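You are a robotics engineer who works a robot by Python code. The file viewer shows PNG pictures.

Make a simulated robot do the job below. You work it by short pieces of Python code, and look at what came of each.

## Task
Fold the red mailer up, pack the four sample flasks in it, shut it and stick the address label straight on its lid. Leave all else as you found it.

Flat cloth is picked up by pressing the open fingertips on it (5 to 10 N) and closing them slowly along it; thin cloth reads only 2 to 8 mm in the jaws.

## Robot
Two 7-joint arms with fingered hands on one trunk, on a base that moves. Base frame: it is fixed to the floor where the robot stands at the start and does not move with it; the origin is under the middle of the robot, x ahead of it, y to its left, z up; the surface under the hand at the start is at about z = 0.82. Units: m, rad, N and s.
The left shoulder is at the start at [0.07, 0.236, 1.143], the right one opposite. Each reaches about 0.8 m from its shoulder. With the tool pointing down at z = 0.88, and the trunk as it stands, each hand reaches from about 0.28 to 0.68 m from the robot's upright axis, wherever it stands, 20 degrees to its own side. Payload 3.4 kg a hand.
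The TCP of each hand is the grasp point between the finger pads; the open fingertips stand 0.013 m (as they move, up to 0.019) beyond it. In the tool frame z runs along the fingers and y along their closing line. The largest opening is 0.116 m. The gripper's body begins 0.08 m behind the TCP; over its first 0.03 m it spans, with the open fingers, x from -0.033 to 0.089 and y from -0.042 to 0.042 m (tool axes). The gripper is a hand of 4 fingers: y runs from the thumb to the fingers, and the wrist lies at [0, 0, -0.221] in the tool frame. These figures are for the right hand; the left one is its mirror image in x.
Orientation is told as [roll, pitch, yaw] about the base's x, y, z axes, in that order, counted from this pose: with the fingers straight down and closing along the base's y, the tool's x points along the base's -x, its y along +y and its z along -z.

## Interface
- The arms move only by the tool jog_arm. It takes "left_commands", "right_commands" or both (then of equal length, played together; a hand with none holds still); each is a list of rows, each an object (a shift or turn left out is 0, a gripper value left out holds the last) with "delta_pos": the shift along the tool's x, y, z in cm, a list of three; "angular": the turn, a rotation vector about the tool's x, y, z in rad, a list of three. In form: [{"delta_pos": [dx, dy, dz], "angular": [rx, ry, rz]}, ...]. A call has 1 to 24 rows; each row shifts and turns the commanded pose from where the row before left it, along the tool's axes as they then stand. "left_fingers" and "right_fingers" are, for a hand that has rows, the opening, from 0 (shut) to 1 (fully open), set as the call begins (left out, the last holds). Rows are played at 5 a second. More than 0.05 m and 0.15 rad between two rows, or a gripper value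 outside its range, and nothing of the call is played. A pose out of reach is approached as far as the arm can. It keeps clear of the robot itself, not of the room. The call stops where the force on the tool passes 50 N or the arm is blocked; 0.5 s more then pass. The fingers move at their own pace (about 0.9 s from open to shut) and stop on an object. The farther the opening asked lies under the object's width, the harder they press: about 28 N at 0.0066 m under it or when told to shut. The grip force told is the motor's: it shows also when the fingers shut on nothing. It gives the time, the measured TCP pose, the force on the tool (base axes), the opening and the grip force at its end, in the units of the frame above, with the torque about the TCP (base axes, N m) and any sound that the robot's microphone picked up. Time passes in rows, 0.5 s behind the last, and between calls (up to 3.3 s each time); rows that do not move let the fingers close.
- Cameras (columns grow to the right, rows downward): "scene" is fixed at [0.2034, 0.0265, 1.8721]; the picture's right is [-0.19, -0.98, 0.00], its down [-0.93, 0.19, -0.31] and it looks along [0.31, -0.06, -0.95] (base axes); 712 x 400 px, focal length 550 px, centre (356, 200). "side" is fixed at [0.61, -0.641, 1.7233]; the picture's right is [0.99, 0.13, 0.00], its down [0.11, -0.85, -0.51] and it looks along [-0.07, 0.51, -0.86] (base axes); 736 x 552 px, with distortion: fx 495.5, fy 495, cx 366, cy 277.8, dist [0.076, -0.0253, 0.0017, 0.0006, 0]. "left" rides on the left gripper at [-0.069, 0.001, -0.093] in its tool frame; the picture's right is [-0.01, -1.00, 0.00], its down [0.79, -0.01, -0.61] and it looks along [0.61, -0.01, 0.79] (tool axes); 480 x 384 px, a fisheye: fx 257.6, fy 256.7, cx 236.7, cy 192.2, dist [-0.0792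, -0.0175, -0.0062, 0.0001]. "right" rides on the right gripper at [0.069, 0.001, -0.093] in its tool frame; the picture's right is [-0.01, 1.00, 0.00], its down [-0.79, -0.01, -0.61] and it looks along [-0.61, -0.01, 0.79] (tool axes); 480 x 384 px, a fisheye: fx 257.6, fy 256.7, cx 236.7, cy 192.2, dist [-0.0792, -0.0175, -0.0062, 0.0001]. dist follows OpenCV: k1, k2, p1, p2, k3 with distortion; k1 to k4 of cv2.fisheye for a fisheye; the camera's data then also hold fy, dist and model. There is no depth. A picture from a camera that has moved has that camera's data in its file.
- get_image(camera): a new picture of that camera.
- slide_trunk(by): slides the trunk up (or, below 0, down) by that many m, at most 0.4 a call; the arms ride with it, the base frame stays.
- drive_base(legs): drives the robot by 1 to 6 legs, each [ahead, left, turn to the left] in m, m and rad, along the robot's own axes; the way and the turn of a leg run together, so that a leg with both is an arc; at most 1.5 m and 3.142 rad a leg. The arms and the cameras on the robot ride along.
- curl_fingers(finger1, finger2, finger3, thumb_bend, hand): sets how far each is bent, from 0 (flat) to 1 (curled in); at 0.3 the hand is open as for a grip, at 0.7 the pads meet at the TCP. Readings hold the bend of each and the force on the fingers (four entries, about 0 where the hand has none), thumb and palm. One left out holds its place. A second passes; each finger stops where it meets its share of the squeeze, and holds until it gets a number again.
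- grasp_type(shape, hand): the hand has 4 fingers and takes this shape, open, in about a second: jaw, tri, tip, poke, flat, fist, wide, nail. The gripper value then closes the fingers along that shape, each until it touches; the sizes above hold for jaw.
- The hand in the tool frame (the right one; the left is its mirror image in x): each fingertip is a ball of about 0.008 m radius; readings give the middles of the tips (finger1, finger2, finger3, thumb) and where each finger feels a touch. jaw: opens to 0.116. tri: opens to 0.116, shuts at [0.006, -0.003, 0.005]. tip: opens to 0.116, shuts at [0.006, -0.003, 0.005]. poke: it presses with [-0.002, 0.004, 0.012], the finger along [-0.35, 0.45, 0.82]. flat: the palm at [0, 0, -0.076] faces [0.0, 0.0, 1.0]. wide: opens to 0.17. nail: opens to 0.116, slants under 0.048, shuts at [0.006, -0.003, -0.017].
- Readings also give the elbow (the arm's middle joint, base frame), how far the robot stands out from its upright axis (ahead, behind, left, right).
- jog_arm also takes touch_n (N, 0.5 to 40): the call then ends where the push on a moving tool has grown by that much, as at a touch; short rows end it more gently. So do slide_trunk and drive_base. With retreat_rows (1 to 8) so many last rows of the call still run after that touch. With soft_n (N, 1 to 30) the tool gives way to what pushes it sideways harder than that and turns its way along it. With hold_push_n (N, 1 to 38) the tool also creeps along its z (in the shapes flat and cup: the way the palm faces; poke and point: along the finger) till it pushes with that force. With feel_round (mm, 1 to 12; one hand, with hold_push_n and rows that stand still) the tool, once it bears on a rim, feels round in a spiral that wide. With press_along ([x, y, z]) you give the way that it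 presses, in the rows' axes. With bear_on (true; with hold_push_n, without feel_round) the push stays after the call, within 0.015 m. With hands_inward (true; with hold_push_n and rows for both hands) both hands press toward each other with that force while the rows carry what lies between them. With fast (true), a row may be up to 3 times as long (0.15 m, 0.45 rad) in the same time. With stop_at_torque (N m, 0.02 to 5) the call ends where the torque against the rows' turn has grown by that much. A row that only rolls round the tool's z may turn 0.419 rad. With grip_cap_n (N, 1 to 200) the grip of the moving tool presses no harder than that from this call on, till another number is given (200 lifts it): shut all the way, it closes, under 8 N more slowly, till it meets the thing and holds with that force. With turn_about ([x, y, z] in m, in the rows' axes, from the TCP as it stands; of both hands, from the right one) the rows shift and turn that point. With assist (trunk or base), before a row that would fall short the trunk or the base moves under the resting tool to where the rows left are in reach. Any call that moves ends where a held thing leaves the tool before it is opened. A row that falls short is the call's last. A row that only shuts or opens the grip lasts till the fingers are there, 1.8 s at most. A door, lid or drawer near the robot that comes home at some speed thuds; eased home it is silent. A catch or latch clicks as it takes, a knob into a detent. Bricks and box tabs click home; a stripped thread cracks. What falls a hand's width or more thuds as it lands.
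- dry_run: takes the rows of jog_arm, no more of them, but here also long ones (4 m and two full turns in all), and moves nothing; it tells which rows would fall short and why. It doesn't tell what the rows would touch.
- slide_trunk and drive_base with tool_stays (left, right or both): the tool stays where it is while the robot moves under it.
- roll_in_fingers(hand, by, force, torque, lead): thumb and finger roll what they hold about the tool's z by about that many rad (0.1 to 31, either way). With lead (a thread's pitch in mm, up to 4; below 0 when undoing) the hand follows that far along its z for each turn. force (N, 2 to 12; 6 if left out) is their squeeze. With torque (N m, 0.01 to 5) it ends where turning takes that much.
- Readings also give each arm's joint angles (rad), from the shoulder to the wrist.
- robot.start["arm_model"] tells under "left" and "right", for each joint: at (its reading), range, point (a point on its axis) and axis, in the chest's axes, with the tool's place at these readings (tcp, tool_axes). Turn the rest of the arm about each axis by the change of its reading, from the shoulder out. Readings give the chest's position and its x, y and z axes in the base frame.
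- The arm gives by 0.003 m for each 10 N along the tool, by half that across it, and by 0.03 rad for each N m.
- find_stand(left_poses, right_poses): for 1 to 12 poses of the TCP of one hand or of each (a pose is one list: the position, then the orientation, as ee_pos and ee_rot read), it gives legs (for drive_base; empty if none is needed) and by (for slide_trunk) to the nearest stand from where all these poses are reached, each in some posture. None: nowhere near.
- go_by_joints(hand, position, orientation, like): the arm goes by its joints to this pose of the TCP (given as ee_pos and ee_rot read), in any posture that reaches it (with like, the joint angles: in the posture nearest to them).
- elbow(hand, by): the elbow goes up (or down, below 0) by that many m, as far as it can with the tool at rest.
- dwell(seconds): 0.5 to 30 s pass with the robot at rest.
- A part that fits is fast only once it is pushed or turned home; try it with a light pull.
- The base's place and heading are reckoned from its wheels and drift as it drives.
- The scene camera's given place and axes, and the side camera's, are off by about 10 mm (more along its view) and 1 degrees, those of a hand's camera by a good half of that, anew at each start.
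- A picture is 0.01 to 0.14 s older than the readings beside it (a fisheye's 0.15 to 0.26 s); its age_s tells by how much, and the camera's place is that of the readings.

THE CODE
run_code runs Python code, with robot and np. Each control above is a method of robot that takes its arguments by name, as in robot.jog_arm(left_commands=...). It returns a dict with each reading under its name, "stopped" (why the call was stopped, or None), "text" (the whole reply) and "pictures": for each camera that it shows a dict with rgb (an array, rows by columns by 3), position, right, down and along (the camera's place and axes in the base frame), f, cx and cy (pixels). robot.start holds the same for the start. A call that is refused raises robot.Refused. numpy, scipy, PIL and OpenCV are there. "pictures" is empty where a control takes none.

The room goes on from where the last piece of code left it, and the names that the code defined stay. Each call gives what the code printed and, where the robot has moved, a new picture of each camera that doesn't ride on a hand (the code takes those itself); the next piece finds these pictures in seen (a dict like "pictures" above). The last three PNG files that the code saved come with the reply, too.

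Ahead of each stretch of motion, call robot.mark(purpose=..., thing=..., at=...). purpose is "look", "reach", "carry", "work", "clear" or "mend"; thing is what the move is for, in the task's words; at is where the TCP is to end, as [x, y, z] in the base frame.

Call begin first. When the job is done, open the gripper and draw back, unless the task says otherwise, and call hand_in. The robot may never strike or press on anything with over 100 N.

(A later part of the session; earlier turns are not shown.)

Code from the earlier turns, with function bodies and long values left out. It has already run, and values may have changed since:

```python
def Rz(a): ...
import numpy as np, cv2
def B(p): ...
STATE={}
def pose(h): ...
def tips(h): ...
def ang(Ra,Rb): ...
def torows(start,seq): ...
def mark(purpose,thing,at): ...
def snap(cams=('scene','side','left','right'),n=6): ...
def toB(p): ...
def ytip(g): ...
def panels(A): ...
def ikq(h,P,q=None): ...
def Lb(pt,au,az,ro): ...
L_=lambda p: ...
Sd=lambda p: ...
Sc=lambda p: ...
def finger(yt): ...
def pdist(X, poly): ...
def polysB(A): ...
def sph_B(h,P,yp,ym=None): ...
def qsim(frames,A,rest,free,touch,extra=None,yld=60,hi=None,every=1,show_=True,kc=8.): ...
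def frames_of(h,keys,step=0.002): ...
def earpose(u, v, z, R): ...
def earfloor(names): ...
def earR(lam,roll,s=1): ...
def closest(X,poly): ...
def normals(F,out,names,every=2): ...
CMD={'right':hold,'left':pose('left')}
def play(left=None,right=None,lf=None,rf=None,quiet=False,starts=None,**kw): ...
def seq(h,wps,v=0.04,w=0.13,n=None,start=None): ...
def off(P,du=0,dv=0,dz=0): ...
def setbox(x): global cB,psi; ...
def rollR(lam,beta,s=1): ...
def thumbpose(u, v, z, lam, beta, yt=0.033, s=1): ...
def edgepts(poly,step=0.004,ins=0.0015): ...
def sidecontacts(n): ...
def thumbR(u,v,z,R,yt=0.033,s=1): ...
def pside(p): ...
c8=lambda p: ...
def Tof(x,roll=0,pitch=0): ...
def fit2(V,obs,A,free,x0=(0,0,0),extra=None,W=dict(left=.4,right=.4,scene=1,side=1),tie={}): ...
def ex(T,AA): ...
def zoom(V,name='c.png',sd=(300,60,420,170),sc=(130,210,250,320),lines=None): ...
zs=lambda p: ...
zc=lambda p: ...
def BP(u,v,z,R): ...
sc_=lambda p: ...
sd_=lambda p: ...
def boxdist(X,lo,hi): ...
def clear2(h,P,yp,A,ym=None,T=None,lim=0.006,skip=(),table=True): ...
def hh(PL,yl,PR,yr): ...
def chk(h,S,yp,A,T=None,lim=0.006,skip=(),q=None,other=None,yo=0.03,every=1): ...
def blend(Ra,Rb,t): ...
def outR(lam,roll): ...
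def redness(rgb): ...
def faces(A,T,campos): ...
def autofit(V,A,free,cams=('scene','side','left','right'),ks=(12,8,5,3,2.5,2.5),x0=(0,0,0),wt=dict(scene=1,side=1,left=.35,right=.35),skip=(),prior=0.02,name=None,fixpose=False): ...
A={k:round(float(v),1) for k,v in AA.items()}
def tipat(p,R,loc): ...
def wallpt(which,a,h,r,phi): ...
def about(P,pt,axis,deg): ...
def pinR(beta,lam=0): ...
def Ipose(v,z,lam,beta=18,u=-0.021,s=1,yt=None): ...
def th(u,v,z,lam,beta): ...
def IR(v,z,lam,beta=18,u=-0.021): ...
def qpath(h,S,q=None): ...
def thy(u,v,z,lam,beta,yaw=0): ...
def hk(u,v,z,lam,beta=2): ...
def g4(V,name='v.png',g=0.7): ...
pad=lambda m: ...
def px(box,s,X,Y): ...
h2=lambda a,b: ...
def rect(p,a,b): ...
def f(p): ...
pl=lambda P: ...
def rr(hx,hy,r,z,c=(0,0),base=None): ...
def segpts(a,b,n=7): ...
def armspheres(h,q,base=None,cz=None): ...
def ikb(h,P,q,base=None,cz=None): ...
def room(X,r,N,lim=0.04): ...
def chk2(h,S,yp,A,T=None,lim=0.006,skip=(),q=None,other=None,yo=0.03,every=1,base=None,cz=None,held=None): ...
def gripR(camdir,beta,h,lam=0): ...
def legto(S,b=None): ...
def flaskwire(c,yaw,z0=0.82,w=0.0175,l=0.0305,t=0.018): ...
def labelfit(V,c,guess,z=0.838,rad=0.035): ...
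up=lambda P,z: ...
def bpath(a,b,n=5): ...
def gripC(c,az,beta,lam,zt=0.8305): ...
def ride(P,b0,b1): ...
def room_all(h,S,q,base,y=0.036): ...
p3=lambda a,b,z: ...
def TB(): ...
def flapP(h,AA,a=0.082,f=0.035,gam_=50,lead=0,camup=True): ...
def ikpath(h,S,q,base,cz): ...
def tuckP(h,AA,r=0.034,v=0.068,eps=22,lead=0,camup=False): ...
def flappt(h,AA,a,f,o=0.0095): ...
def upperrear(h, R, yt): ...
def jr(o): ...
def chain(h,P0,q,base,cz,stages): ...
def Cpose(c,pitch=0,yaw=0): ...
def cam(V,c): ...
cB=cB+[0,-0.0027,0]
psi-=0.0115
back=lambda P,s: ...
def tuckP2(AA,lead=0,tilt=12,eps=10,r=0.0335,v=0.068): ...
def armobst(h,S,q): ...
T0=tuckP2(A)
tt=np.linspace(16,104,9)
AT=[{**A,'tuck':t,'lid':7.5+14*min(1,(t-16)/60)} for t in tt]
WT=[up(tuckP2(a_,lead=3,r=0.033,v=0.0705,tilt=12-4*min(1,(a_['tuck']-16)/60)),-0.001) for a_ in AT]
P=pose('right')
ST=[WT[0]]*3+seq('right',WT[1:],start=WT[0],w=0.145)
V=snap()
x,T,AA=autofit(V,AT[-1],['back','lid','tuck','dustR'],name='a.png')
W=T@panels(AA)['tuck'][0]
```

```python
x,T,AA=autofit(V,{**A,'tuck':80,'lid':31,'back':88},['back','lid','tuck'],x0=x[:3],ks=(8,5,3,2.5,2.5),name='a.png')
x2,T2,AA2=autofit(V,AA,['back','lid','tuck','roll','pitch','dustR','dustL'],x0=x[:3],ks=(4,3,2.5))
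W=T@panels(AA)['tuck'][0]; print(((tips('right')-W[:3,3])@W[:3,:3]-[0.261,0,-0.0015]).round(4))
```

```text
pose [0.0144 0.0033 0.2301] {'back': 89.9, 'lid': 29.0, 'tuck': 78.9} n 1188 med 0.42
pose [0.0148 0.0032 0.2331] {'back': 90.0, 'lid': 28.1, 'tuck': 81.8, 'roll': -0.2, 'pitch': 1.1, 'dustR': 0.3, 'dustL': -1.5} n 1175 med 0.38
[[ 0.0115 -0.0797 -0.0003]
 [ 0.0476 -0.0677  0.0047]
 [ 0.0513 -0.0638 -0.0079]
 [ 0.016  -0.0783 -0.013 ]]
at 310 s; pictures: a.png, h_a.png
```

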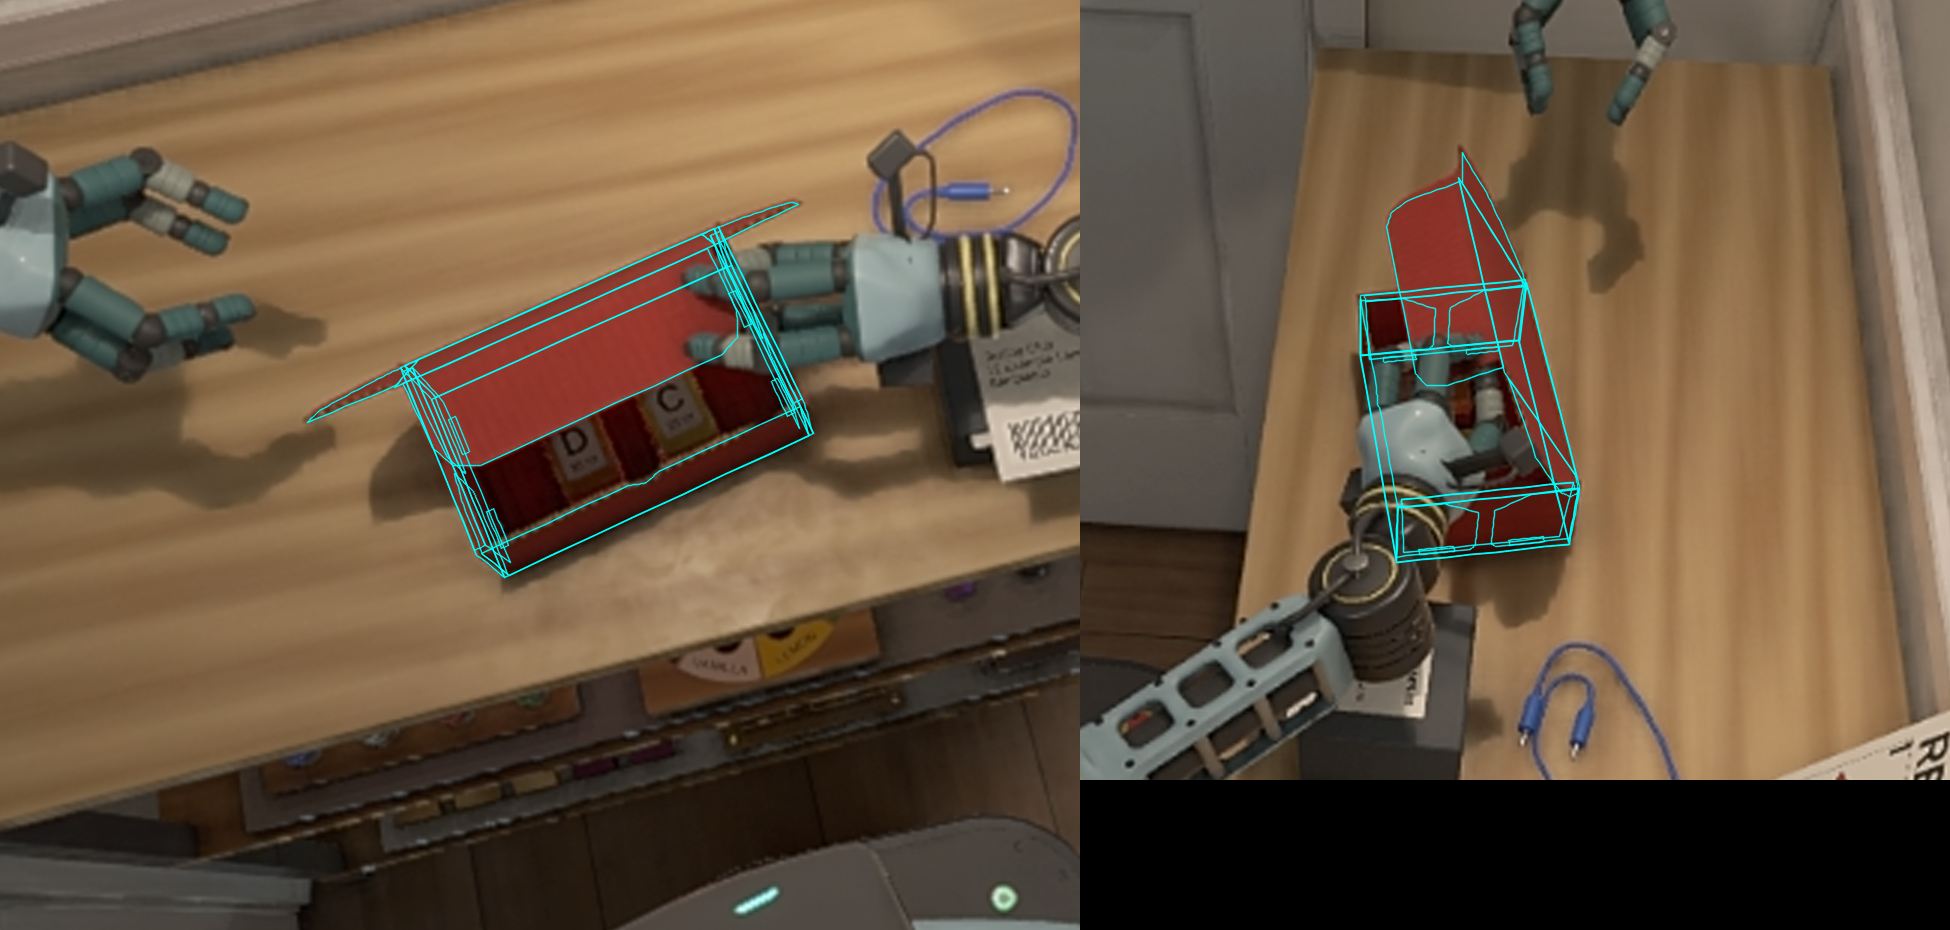

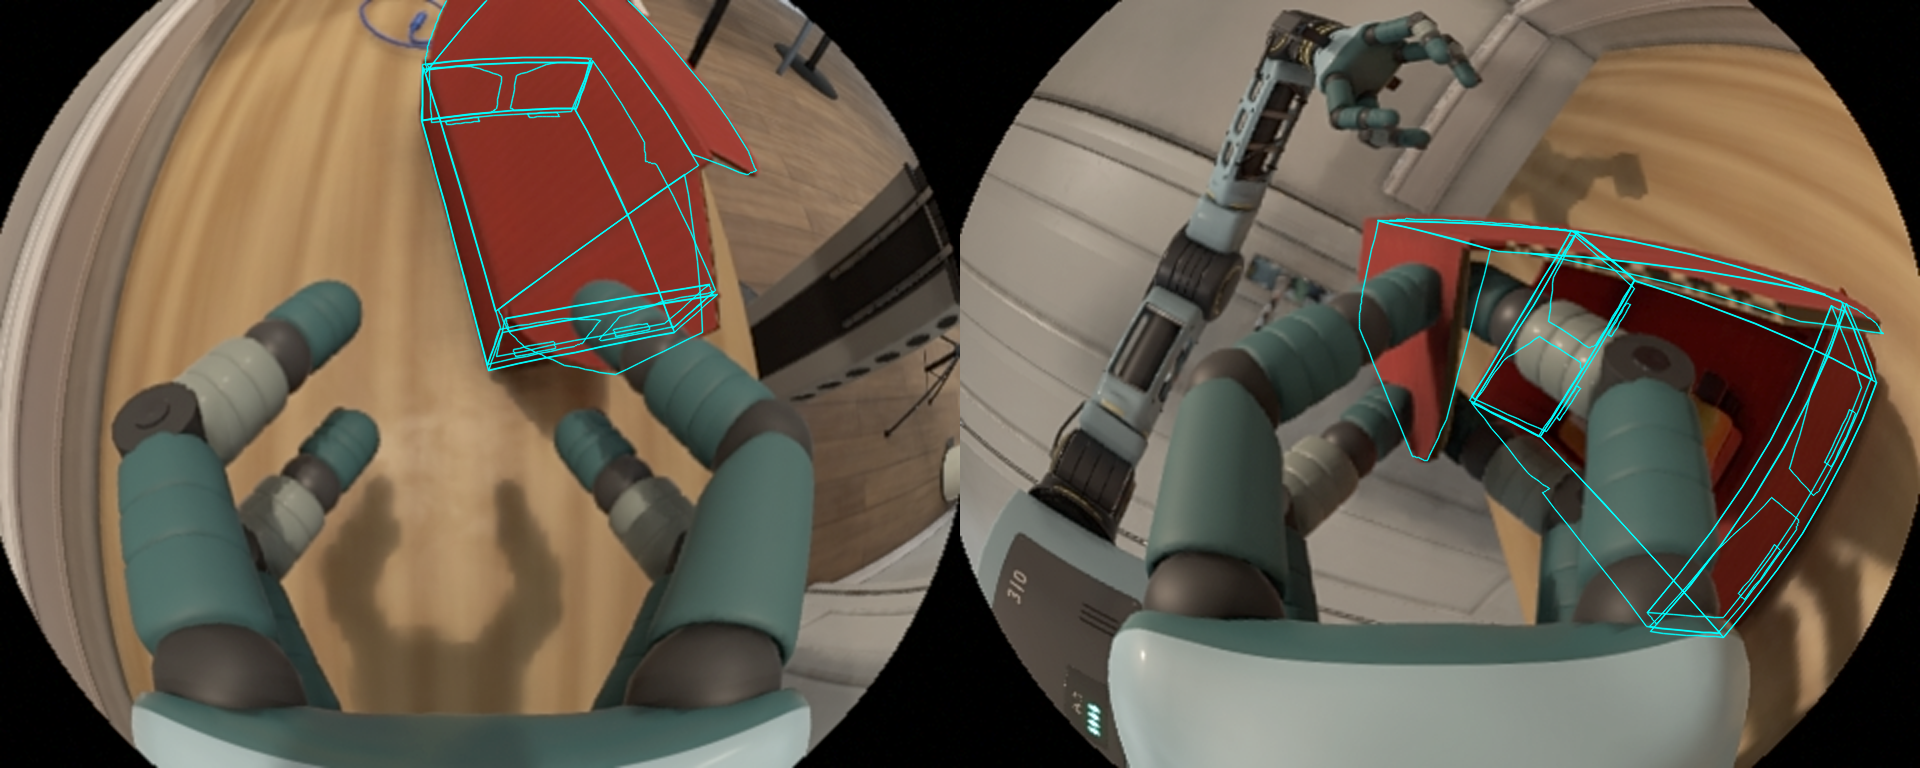

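```python
setbox(x); c1,p1=cB.copy(),psi; c0,p0=np.array([0.568,0.170,0.823]),-0.02
WT=[]
for t in (0.35,0.7,1.0):
    k=min(1,max(0,(t-0.1)/0.9)); cB=c1+(c0-c1)*k; psi=p1+(p0-p1)*k
    a_={**A,'back':89.5,'lid':28.5-9*t,'tuck':81-20*min(1,t*1.5)}
    WT.append(up(tuckP('right',a_,r=0.0315,v=0.0724,eps=22,lead=8*(1-t)+3),0.001))
    print((WT[-1][0]-pose('right')[0]).round(3),np.degrees(ang(WT[-1][1],pose('right')[1])).round(1))
CMD['right']=pose('right')
S=seq('right',WT,w=0.1,v=0.012); print(len(S)); armobst('right',S[::2],None)
mark('mend','red mailer',S[-1][0])
r=play(right=S,rf=0,grip_cap_n=16)
V=snap(); x,T,AA=autofit(V,a_,['back','lid','tuck'],name='a.png')
W=T@panels(AA)['tuck'][0]; print(((tips('right')-W[:3,3])@W[:3,:3]-[0.261,0,-0.0015]).round(4))
```

```text
box [0.5788 0.1734 0.823 ] 0.2453
[-0.001 -0.     0.007] 22.9
[-0.007 -0.     0.018] 37.6
[-0.011 -0.     0.021] 44.0
9
0 [ 0.3  -0.31  0.98] [ 0.54 -0.13  1.  ] {'disp': 41, 'label': 46}
1 [ 0.29 -0.31  0.97] [ 0.53 -0.12  0.99] {'disp': 31, 'label': 33}
2 [ 0.28 -0.32  0.97] [ 0.52 -0.12  0.99] {'disp': 31, 'label': 30}
3 [ 0.29 -0.34  1.  ] [ 0.5  -0.12  1.01] {'disp': 54, 'label': 51}
4 [ 0.29 -0.36  1.03] [ 0.47 -0.11  1.03] {'disp': 71, 'label': 66}
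9 rows
t 312.1 stopped None base [0.0986, 0.0974, -0.003] chest [0.0994, 0.0965, 1.1469]
  right pos [0.5613, 0.0935, 1.0134] rot [-1.52, -0.108, 2.738] F [0.9, 0.5, 0.6] M [0.02, 0.03, 0.1] gap 0.002 gf 15.9 ff [12.6, 14.5, 14.3, 0.1, 14.2, 0.1]
     q [0.768, 1.007, -1.105, 2.135, -0.852, 0.154, -1.08] elbow [0.2957, -0.3593, 1.0359]
  > right_touch: [[0.0188, 0.0032, 0.0042], [-0.0173, -0.0026, 0.0035], [-0.0187, -0.0049, 0.0046], [0.0175, -0.0013, 0.0027]]
  > right joints allow a turn about the tool's z of: [5.934, -2.269]
pose [ 0.0072 -0.0012  0.0093] {'back': 91.9, 'lid': 19.7, 'tuck': 53.5} n 1168 med 0.41
[[ 0.0117 -0.0791  0.0066]
 [ 0.0477 -0.0665  0.0069]
 [ 0.0477 -0.0644 -0.0064]
 [ 0.0137 -0.0799 -0.0076]]
at 312 s; pictures: scene, side, a.png, h_a.png
```

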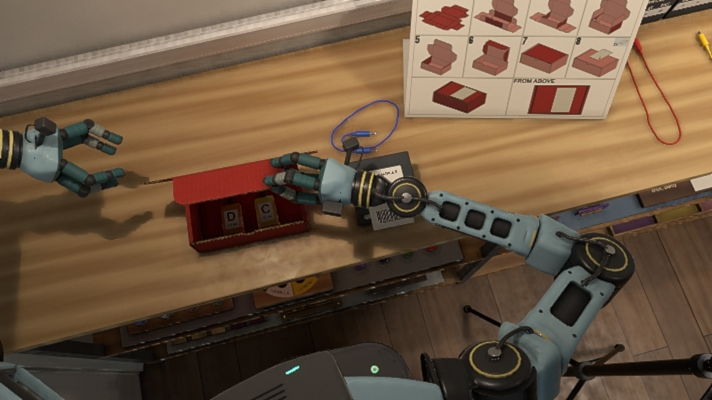

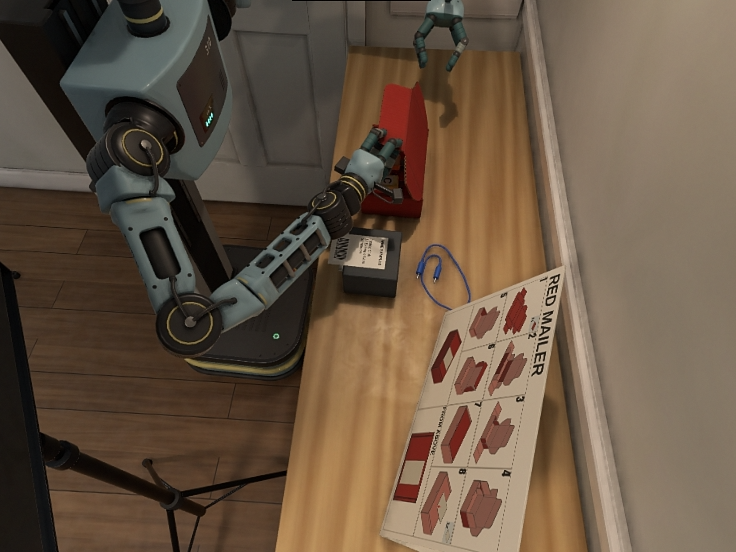

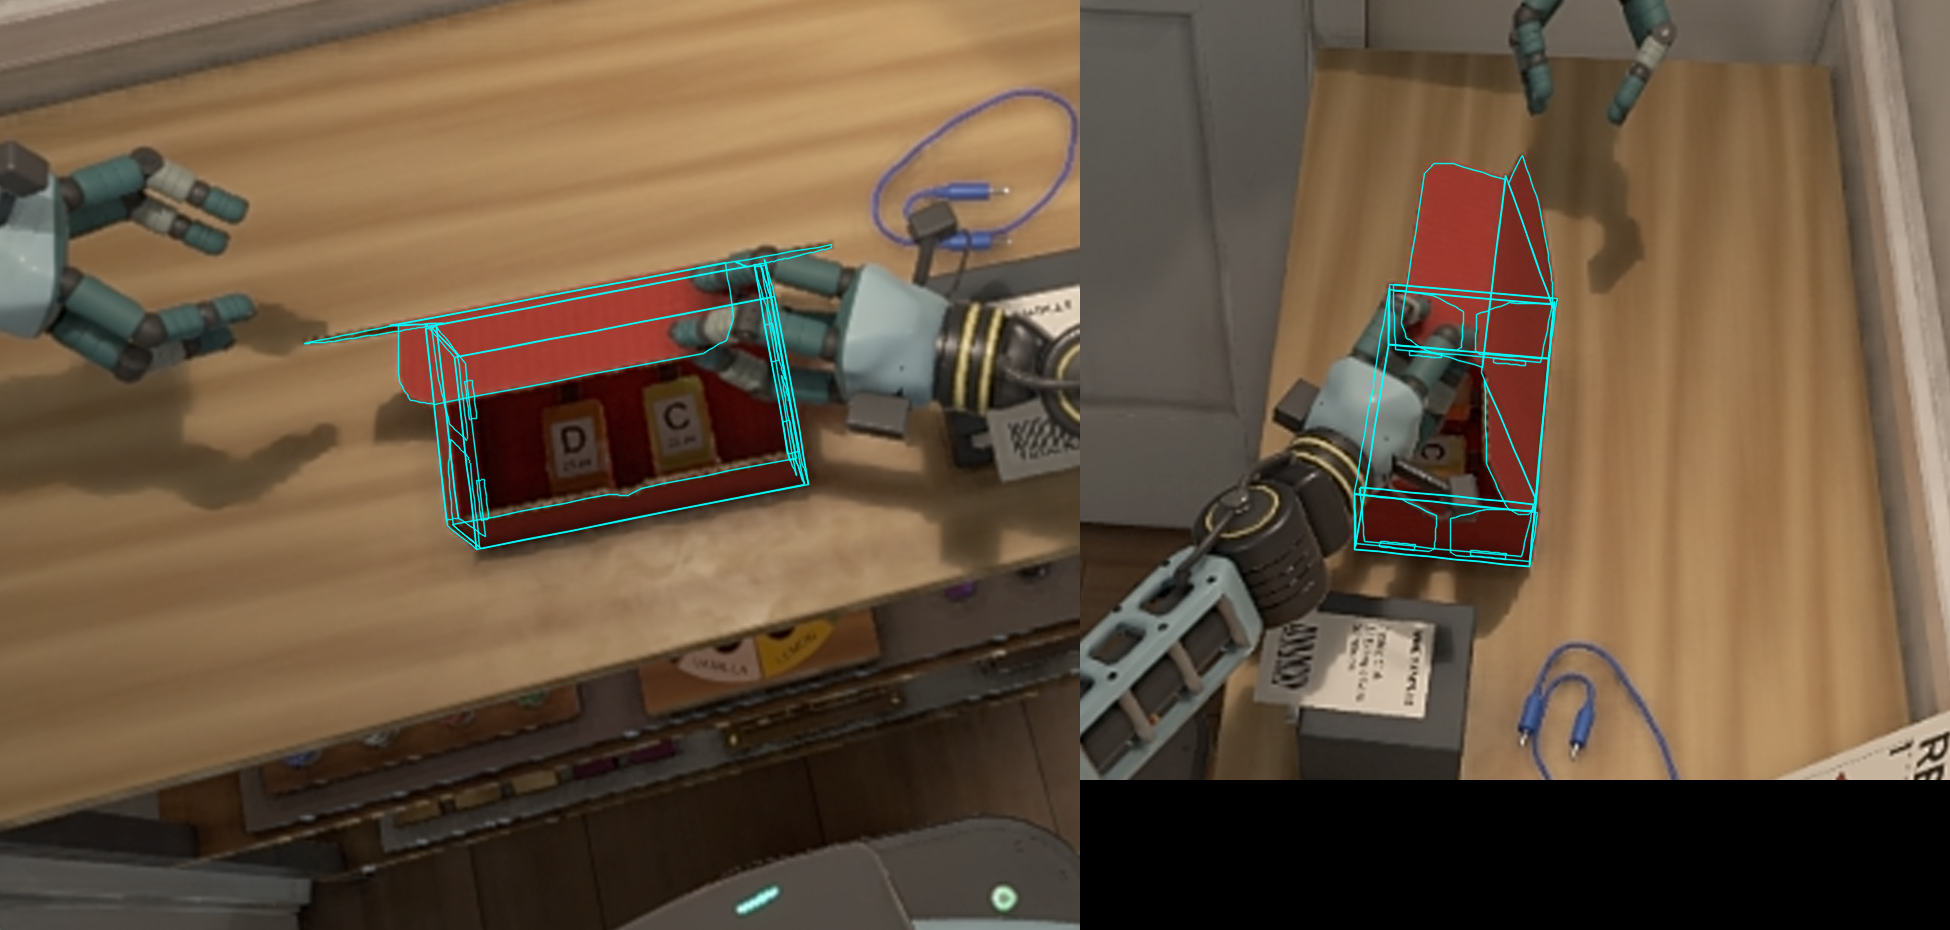

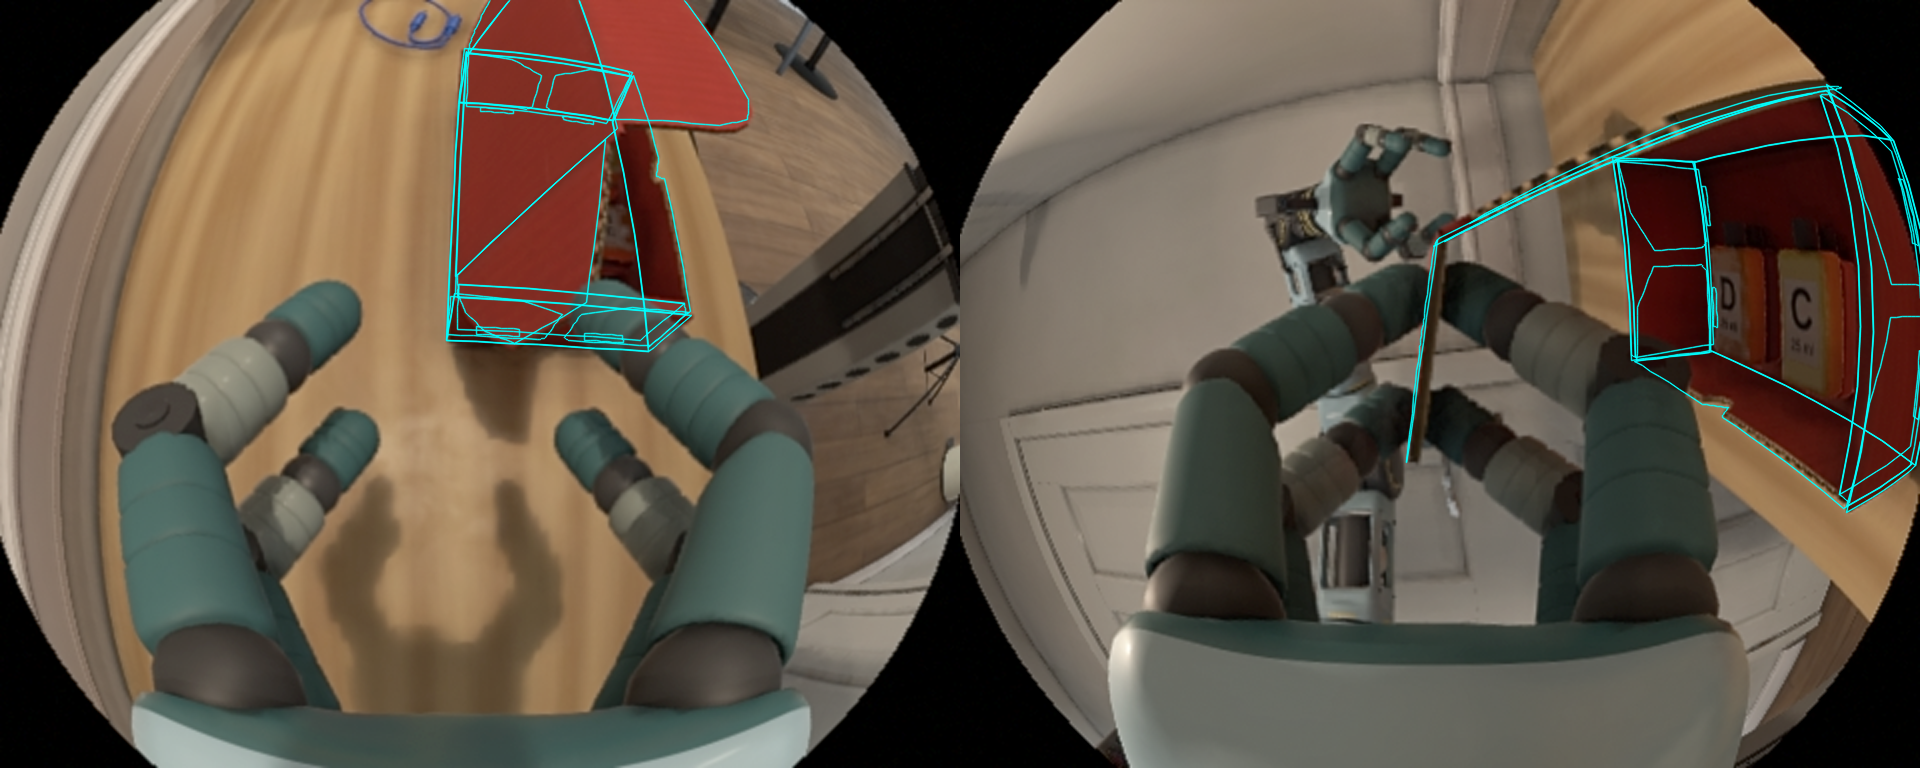

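```python
setbox(x); A.update(back=91,lid=12,tuck=42)
P=pose('right'); CMD['right']=P
FRp=back(flapP('right',A,gam_=52),0.06); FLp=back(flapP('left',A,gam_=52),0.06)
w1=(P[0]+Rz(psi)@[-0.008,-0.05,0.004],P[1])
w2=(B([0.005,-0.19,0.205]),blend(P[1],FRp[1],0.45))
SR=[P]*2+seq('right',[w1,w2,FRp],start=P,w=0.145,v=0.03); SL=seq('left',[FLp],n=len(SR)); print(len(SR))
for l in (5,18): q=chk2('right',SR[4:],0.031,{**A,'lid':l},lim=0.02,every=2)
armobst('right',SR[2::3],None)
print(robot.dry_run(right_commands=torows(CMD['right'],SR))['text'][:100])
```

```text
box [0.5752 0.1686 0.823 ] -0.0107
19
0 [0.554 0.029 1.019] e0 j [ 2.12 -0.69  0.43 -1.34] el [ 0.25 -0.38  1.03] |  |  
2 [0.56  0.002 1.024] e0 j [ 2.02 -0.71  0.67 -1.56] el [ 0.25 -0.38  1.04] |  |  
4 [ 0.571 -0.016  1.027] e0 j [ 1.91 -0.77  0.86 -1.75] el [ 0.26 -0.37  1.04] |  |  
6 [ 0.58  -0.021  1.028] e0 j [ 1.82 -0.88  1.01 -1.91] el [ 0.28 -0.36  1.03] |  |  
8 [ 0.588 -0.021  1.026] e0 j [ 1.77 -0.99  1.11 -2.09] el [ 0.3  -0.35  1.04] |  |  
10 [ 0.596 -0.02   1.02 ] e0 j [ 1.74 -1.11  1.19 -2.28] el [ 0.31 -0.35  1.04] |  |  
12 [ 0.605 -0.018  1.012] e0 j [ 1.73 -1.23  1.22 -2.47] el [ 0.32 -0.34  1.04] |  |  
14 [ 0.612 -0.015  1.004] e0 j [ 1.75 -1.33  1.23 -2.62] el [ 0.33 -0.34  1.04] |  |  
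0 [0.554 0.029 1.019] e0 j [ 2.12 -0.69  0.43 -1.34] el [ 0.25 -0.38  1.03] |  |  
2 [0.56  0.002 1.024] e0 j [ 2.02 -0.71  0.67 -1.56] el [ 0.25 -0.38  1.04] |  |  
4 [ 0.571 -0.016  1.027] e0 j [ 1.91 -0.77  0.86 -1.75] el [ 0.26 -0.37  1.04] |  |  
6 [ 0.58  -0.021  1.028] e0 j [ 1.82 -0.88  1.01 -1.91] el [ 0.28 -0.36  1.03] |  |  
8 [ 0.588 -0.021  1.026] e0 j [ 1.77 -0.99  1.11 -2.09] el [ 0.3  -0.35  1.04] |  |  
10 [ 0.596 -0.02   1.02 ] e0 j [ 1.74 -1.11  1.19 -2.28] el [ 0.31 -0.35  1.04] |  |  
12 [ 0.605 -0.018  1.012] e0 j [ 1.73 -1.23  1.22 -2.47] el [ 0.32 -0.34  1.04] |  |  
14 [ 0.612 -0.015  1.004] e0 j [ 1.75 -1.33  1.23 -2.62] el [ 0.33 -0.34  1.04] |  |  
0 [ 0.28 -0.37  1.03] [ 0.47 -0.13  1.03] {'disp': 72, 'label': 67}
1 [ 0.25 -0.38  1.03] [ 0.49 -0.2   1.04] {'disp': 91, 'label': 94}
2 [ 0.26 -0.37  1.03] [ 0.53 -0.23  1.07] {'disp': 128, 'label': 135}
3 [ 0.29 -0.36  1.03] [ 0.56 -0.23  1.1 ] {'disp': 155, 'label': 167}
4 [ 0.31 -0.35  1.04] [ 0.58 -0.22  1.12] {'disp': 174, 'label': 180}
5 [ 0.33 -0.34  1.04] [ 0.58 -0.19  1.14] {'disp': 176, 'label': 179}
every row is in reach
right fingertips at the last pose, as now bent (base frame): [[0.616, 0.0, 1.0
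at 312 s; pictures: scene, side
```

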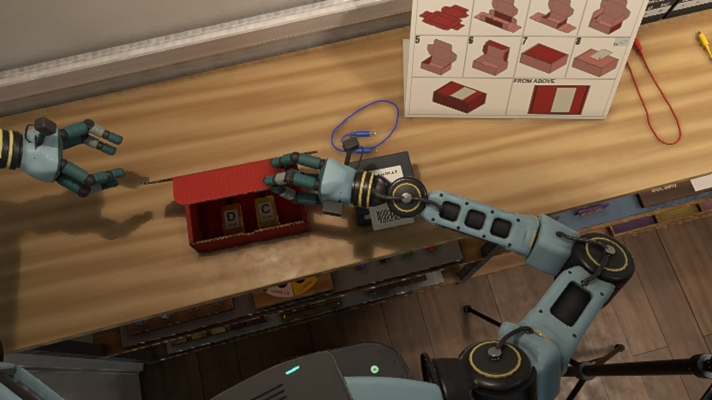

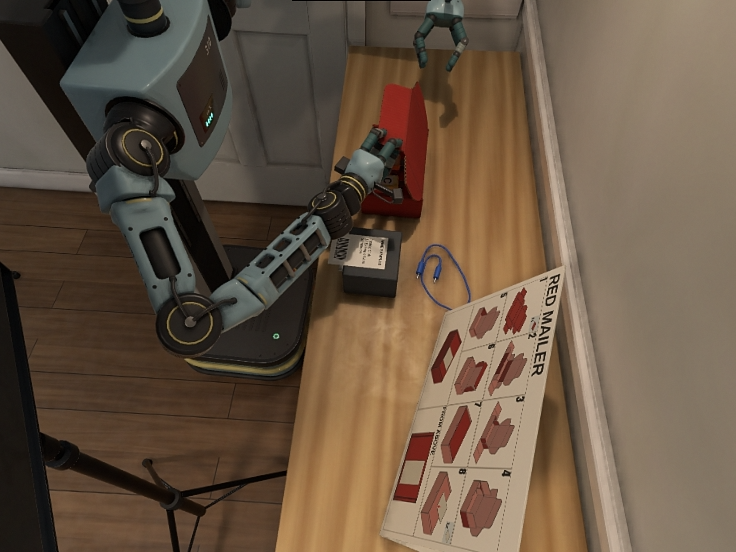

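```python
mark('reach','right dust flap',FRp[0])
r=play(right=SR,rf=0.39)
V=snap(); x,T,AA=autofit(V,A,['back','lid','tuck'],name='a.png')
```

```text
19 rows
t 317.2 stopped None base [0.0986, 0.0973, -0.003] chest [0.0981, 0.0953, 1.1487]
  right pos [0.6099, -0.0151, 1.0037] rot [0.362, 0.875, -1.303] F [-0.2, -0.3, 0.6] M [0.01, -0.01, 0.02] gap 0.0451 gf 0.1 ff [0.0, 0.0, 0.0, 0.0, 0.0, 0.0]
     q [0.88, 0.894, -0.717, 1.777, -1.325, 1.201, -2.609] elbow [0.3255, -0.3402, 1.047]
  > right joints allow a turn about the tool's z of: [5.76, -0.349]
pose [-0.0005  0.      0.0013] {'back': 90.4, 'lid': 10.8, 'tuck': 46.6} n 1196 med 0.28
at 317 s; pictures: scene, side, a.png, h_a.png
```

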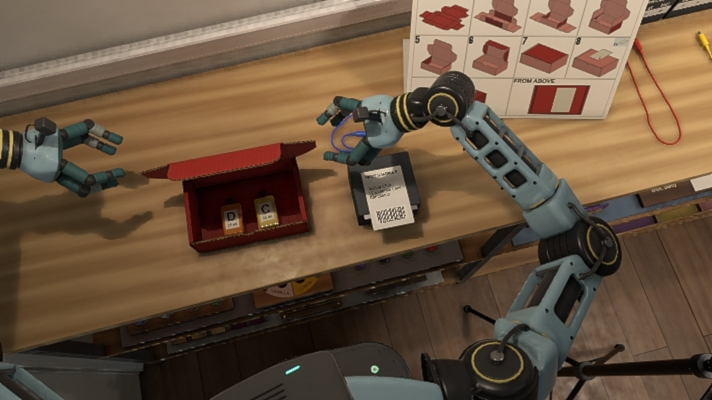

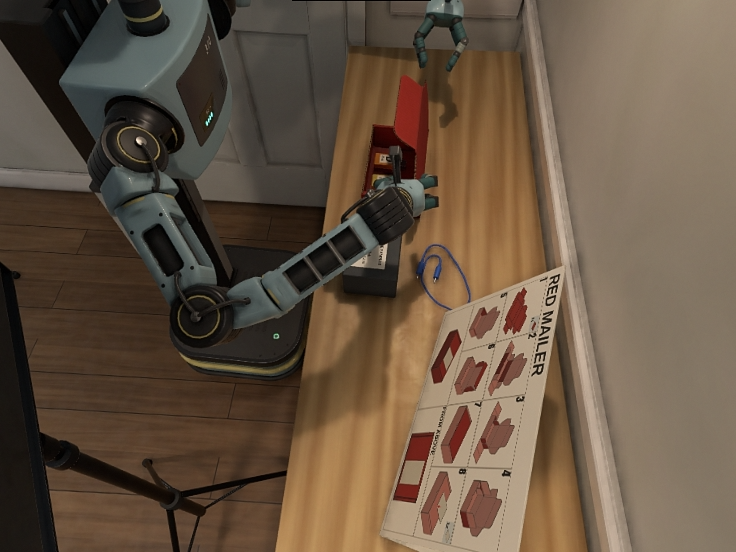

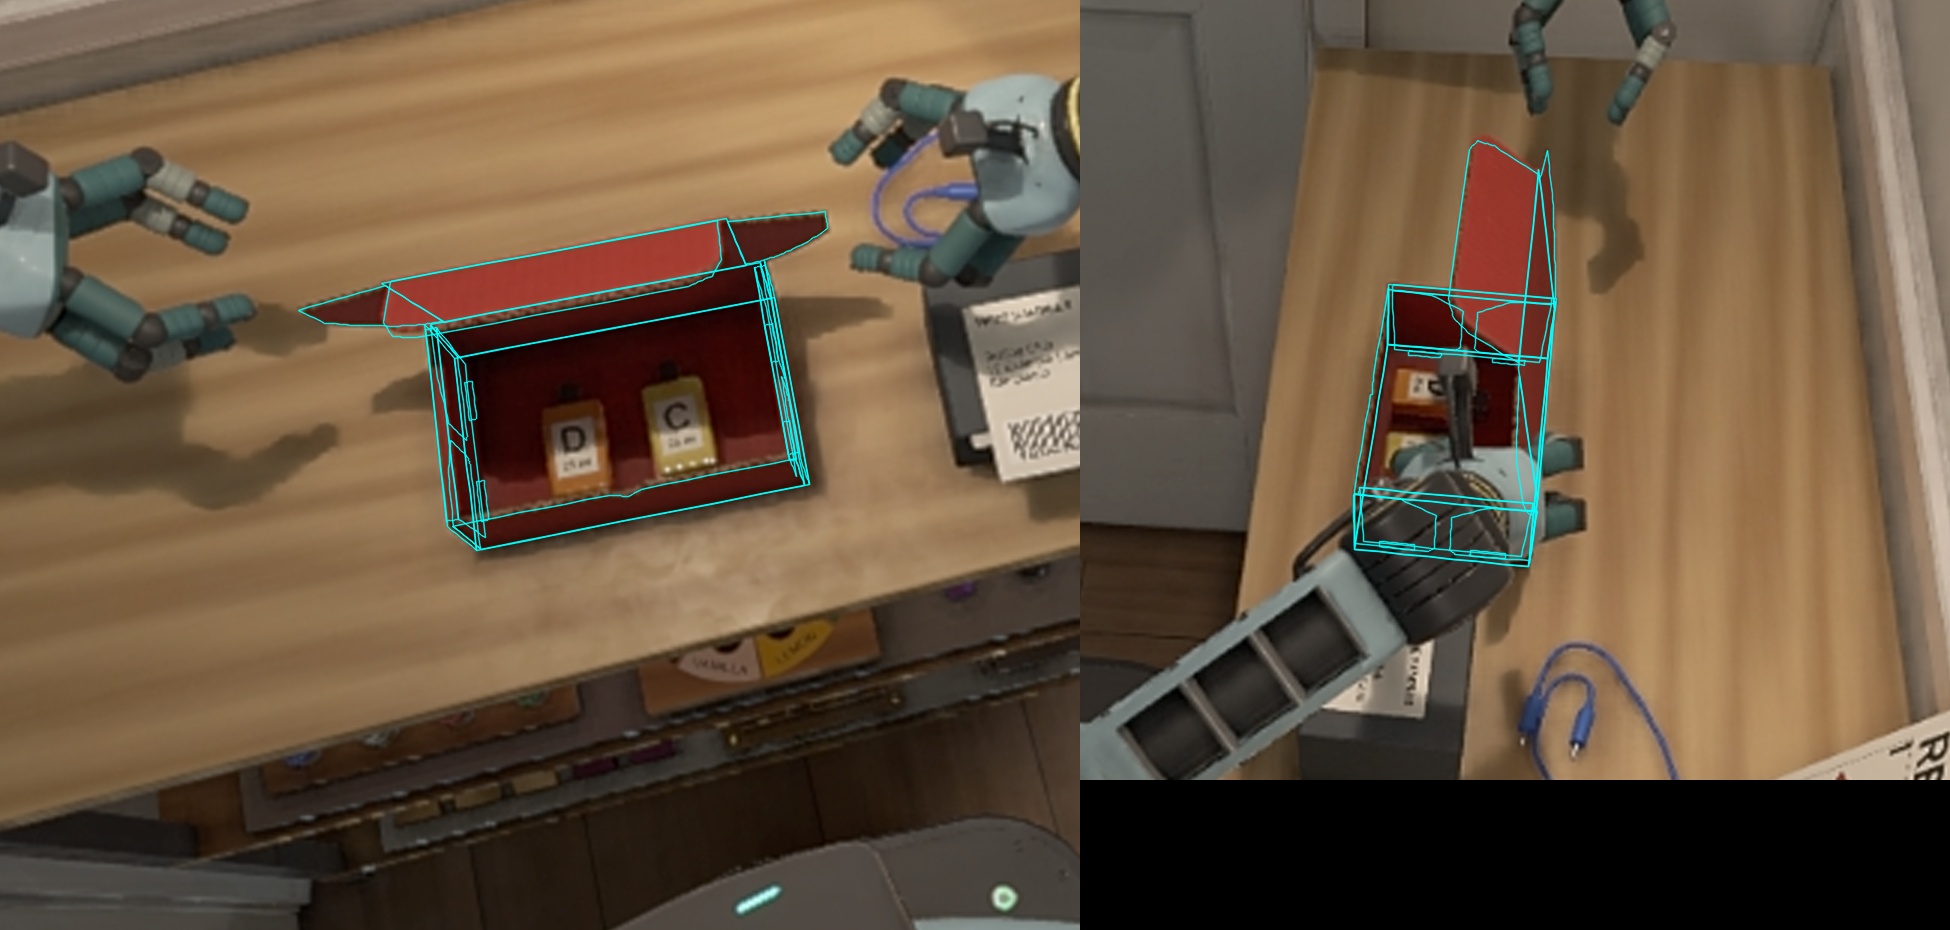

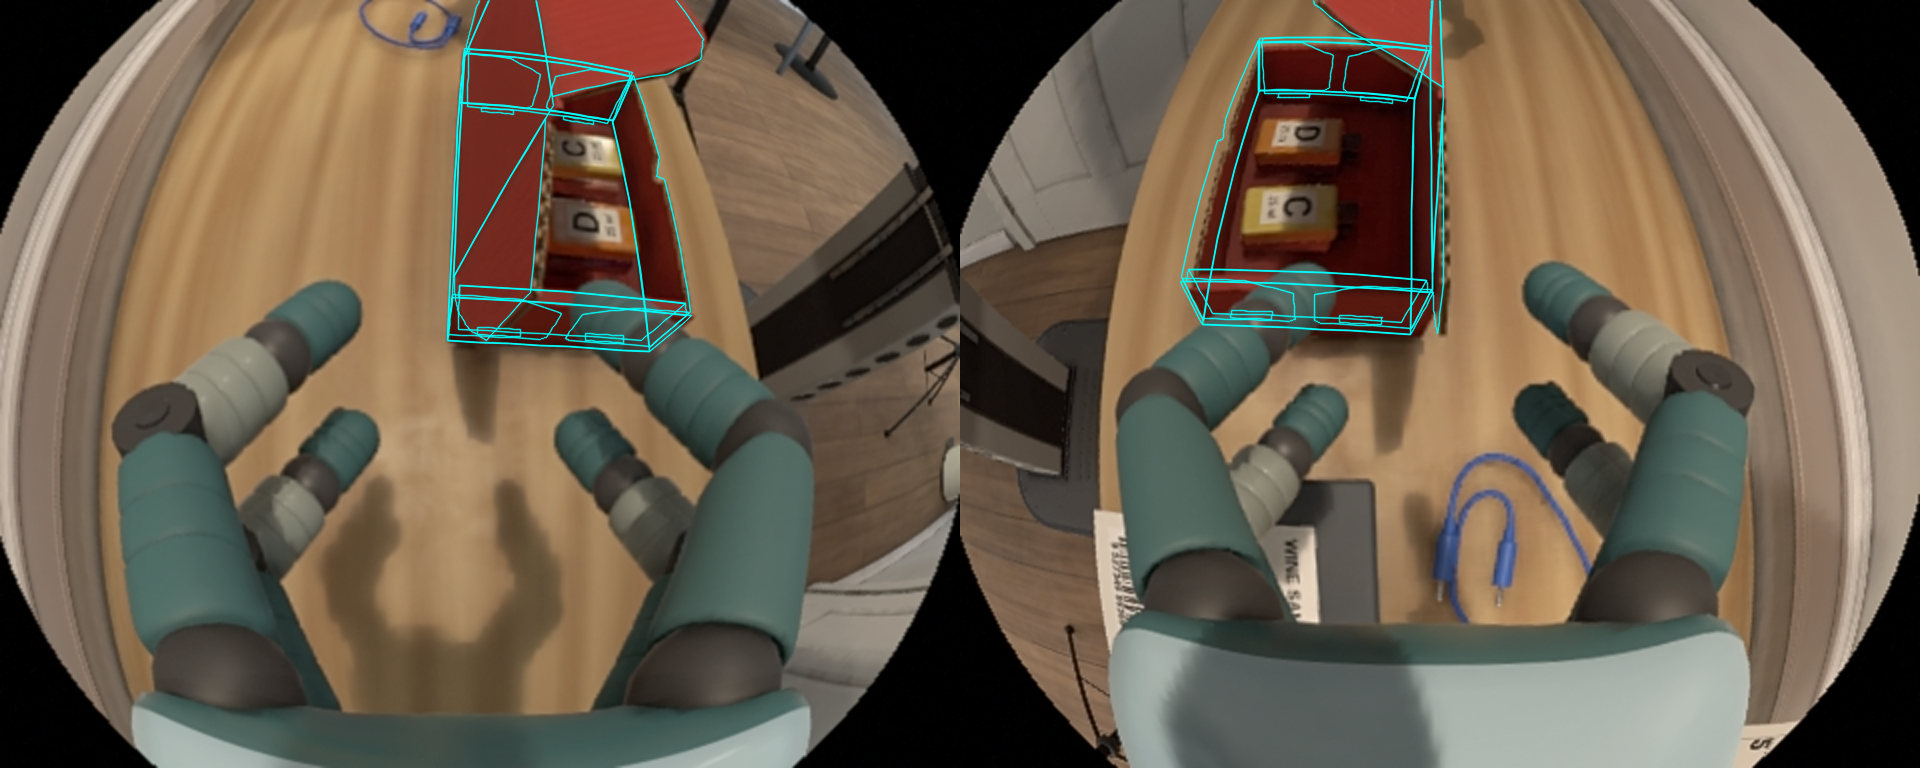

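```python
setbox(x); A.update(back=90.4,lid=10.8,tuck=46.6)
GAM=48
ds=np.linspace(0,88,9)
AF=[{**A,'dustL':t,'dustR':t,'lid':10.8-10*t/88} for t in ds]
ld=lambda t:np.interp(t,[0,15,45,88],[0,12,12,5])
WF={h:[up(flapP(h,a_,a=0.083,f=0.035,gam_=GAM,lead=ld(a_['dustL'])),-0.0005) for a_ in AF] for h in('left','right')}
SA={h:seq(h,[back(WF[h][0],0.04),WF[h][0]],n=6) for h in WF}
SF={h:seq(h,WF[h][1:],start=WF[h][0],w=0.145) for h in WF}; print(len(SA['left']),len(SF['left']),len(SF['right']))
Q={}
for h,o in(('left','right'),('right','left')):
    q=chk2(h,SA[h],0.031,A,lim=0.01,every=2)
    Q[h]=chk2(h,WF[h],0.008,AF,q=q,lim=0.02,skip=('dustL','dustR'),other=WF[o],yo=0.008,every=2)
r=robot.dry_run(left_commands=torows(CMD['left'],SA['left']+SF['left']),right_commands=torows(CMD['right'],SA['right']+SF['right'])); print(r['text'][:150])
```

```text
box [0.5747 0.1686 0.823 ] -0.0094
6 13 13
0 [0.637 0.356 1.009] e0 j [ 1.16 -0.84  1.52 -2.96] el [0.34 0.54 1.13] |  |  
2 [0.622 0.343 1.002] e0 j [ 1.42 -0.88  1.34 -2.99] el [0.31 0.57 1.12] |  |  
4 [0.623 0.316 0.981] e0 j [ 1.53 -0.96  1.22 -2.98] el [0.3  0.57 1.11] |  |  elb-LEVER:37
5 [0.626 0.304 0.97 ] e0 j [ 1.53 -0.97  1.18 -2.98] el [0.31 0.56 1.11] |  |  elb-LEVER:37
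0 [0.626 0.304 0.97 ] e0 j [ 1.53 -0.97  1.18 -2.98] el [0.31 0.56 1.11] | f1t-lid:14 tht-lid:14 |  elb-LEVER:37 | f1t/f1t:223
2 [0.614 0.301 0.968] e0 j [ 2.01 -1.33  0.62 -2.18] el [0.24 0.59 1.13] | f1t-lid:17 tht-lid:12 |  elb-WALL:26 elb-LEVER:29 | tht/tht:213
4 [0.606 0.293 0.968] e0 j [ 2.26 -2.13  0.63 -1.12] el [0.24 0.6  1.13] | f1t-lid:17 tht-lid:12 |  elb-WALL:24 elb-LEVER:30 | thp/thp:183
6 [0.601 0.281 0.969] e0 j [ 2.37 -2.5   1.01 -0.54] el [0.27 0.58 1.11] | f1t-lid:16 tht-lid:13 |  elb-WALL:38 elb-LEVER:25 | thp/thp:141
8 [0.602 0.266 0.971] e0 j [ 2.33 -2.6   1.47 -0.22] el [0.33 0.54 1.09] | f1t-lid:15 thd-lid:19 tht-lid:12 |   | wrist/wrist:59
0 [ 0.614 -0.009  1.002] e0 j [ 1.73 -1.35  1.23 -2.59] el [ 0.33 -0.33  1.05] |  |  
2 [0.619 0.009 0.992] e0 j [ 1.7  -1.43  1.24 -2.53] el [ 0.35 -0.32  1.05] |  |  
4 [0.623 0.027 0.976] e0 j [ 1.68 -1.47  1.2  -2.52] el [ 0.35 -0.31  1.04] |  |  
5 [0.623 0.032 0.97 ] e0 j [ 1.68 -1.48  1.19 -2.52] el [ 0.36 -0.31  1.04] |  |  
0 [0.623 0.032 0.97 ] e0 j [ 1.68 -1.48  1.19 -2.52] el [ 0.36 -0.31  1.04] | f1t-lid:14 tht-lid:14 |   | f1t/f1t:223
2 [0.612 0.036 0.968] e0 j [ 2.1  -2.09  0.92 -1.55] el [ 0.32 -0.34  1.03] | f1t-lid:17 tht-lid:12 |   | tht/tht:213
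4 [0.603 0.044 0.968] e0 j [ 2.24 -2.59  1.19 -0.95] el [ 0.33 -0.31  1.  ] | f1t-lid:17 tht-lid:12 |   | thp/thp:183
6 [0.599 0.056 0.969] e0 j [ 2.22 -2.85  1.55 -0.62] el [ 0.36 -0.26  0.99] | f1t-lid:16 tht-lid:13 |   | thp/thp:141
8 [0.6   0.07  0.971] e0 j [ 2.05 -2.85  1.82 -0.23] el [ 0.4  -0.21  1.02] | f1t-lid:15 thd-lid:19 tht-lid:12 |   | wrist/wrist:59
every row is in reach
left fingertips at the last pose, as now bent (base frame): [[0.615, 0.298, 0.982], [0.59, 0.296, 0.954], [0.592, 0.235, 0.954],
at 317 s; pictures: scene, side
```

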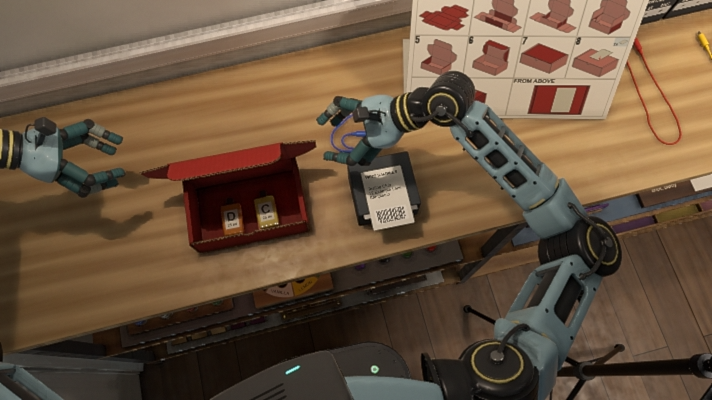

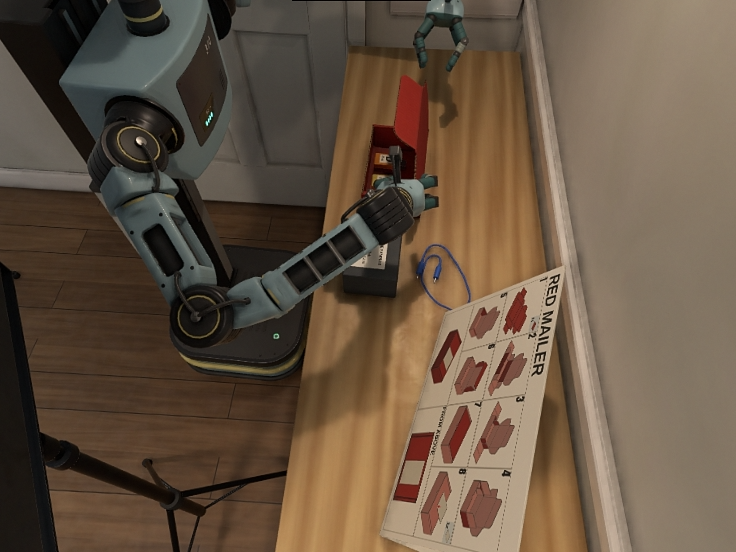

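```python
import inspect
print(A, cB, psi)
for h in ('left','right'):
    print(h, np.round(pose(h)[:3,3],4) if hasattr(pose(h),'shape') else pose(h))
    print(len(SA[h]), len(SF[h]))
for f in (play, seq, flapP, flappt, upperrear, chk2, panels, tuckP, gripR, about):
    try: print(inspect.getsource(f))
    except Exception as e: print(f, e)
V=snap(); g4(V)
```

```text
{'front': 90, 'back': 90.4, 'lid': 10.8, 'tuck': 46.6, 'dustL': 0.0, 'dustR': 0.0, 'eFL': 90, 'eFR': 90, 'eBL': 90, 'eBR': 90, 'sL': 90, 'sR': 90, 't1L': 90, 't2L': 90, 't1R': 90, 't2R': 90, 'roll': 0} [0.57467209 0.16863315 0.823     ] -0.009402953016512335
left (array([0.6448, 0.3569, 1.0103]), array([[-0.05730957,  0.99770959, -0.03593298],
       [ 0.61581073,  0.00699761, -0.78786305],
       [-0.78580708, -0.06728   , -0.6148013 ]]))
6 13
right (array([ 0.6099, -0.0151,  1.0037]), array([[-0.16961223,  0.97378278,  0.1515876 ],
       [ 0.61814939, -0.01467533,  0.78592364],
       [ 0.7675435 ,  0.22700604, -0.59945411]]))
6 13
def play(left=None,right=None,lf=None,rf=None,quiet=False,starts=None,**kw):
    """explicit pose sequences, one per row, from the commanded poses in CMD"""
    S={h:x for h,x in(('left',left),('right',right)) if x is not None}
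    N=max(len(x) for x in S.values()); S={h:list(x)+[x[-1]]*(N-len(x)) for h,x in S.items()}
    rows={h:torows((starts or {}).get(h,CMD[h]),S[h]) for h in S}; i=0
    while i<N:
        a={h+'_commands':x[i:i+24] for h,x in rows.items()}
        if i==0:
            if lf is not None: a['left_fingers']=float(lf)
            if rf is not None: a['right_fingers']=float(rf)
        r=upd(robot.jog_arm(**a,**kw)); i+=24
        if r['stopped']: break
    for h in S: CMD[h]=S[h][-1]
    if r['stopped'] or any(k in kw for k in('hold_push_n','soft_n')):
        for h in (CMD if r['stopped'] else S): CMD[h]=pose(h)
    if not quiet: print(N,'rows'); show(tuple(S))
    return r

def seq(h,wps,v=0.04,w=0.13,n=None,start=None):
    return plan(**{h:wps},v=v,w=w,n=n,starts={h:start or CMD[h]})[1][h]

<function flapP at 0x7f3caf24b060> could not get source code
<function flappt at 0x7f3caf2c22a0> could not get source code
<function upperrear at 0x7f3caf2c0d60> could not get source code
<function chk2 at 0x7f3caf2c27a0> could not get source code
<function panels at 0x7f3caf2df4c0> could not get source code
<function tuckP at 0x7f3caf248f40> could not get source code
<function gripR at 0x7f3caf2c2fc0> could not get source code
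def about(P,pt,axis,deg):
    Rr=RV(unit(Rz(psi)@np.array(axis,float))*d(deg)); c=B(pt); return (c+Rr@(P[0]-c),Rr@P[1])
at 317 s; pictures: v.png
```

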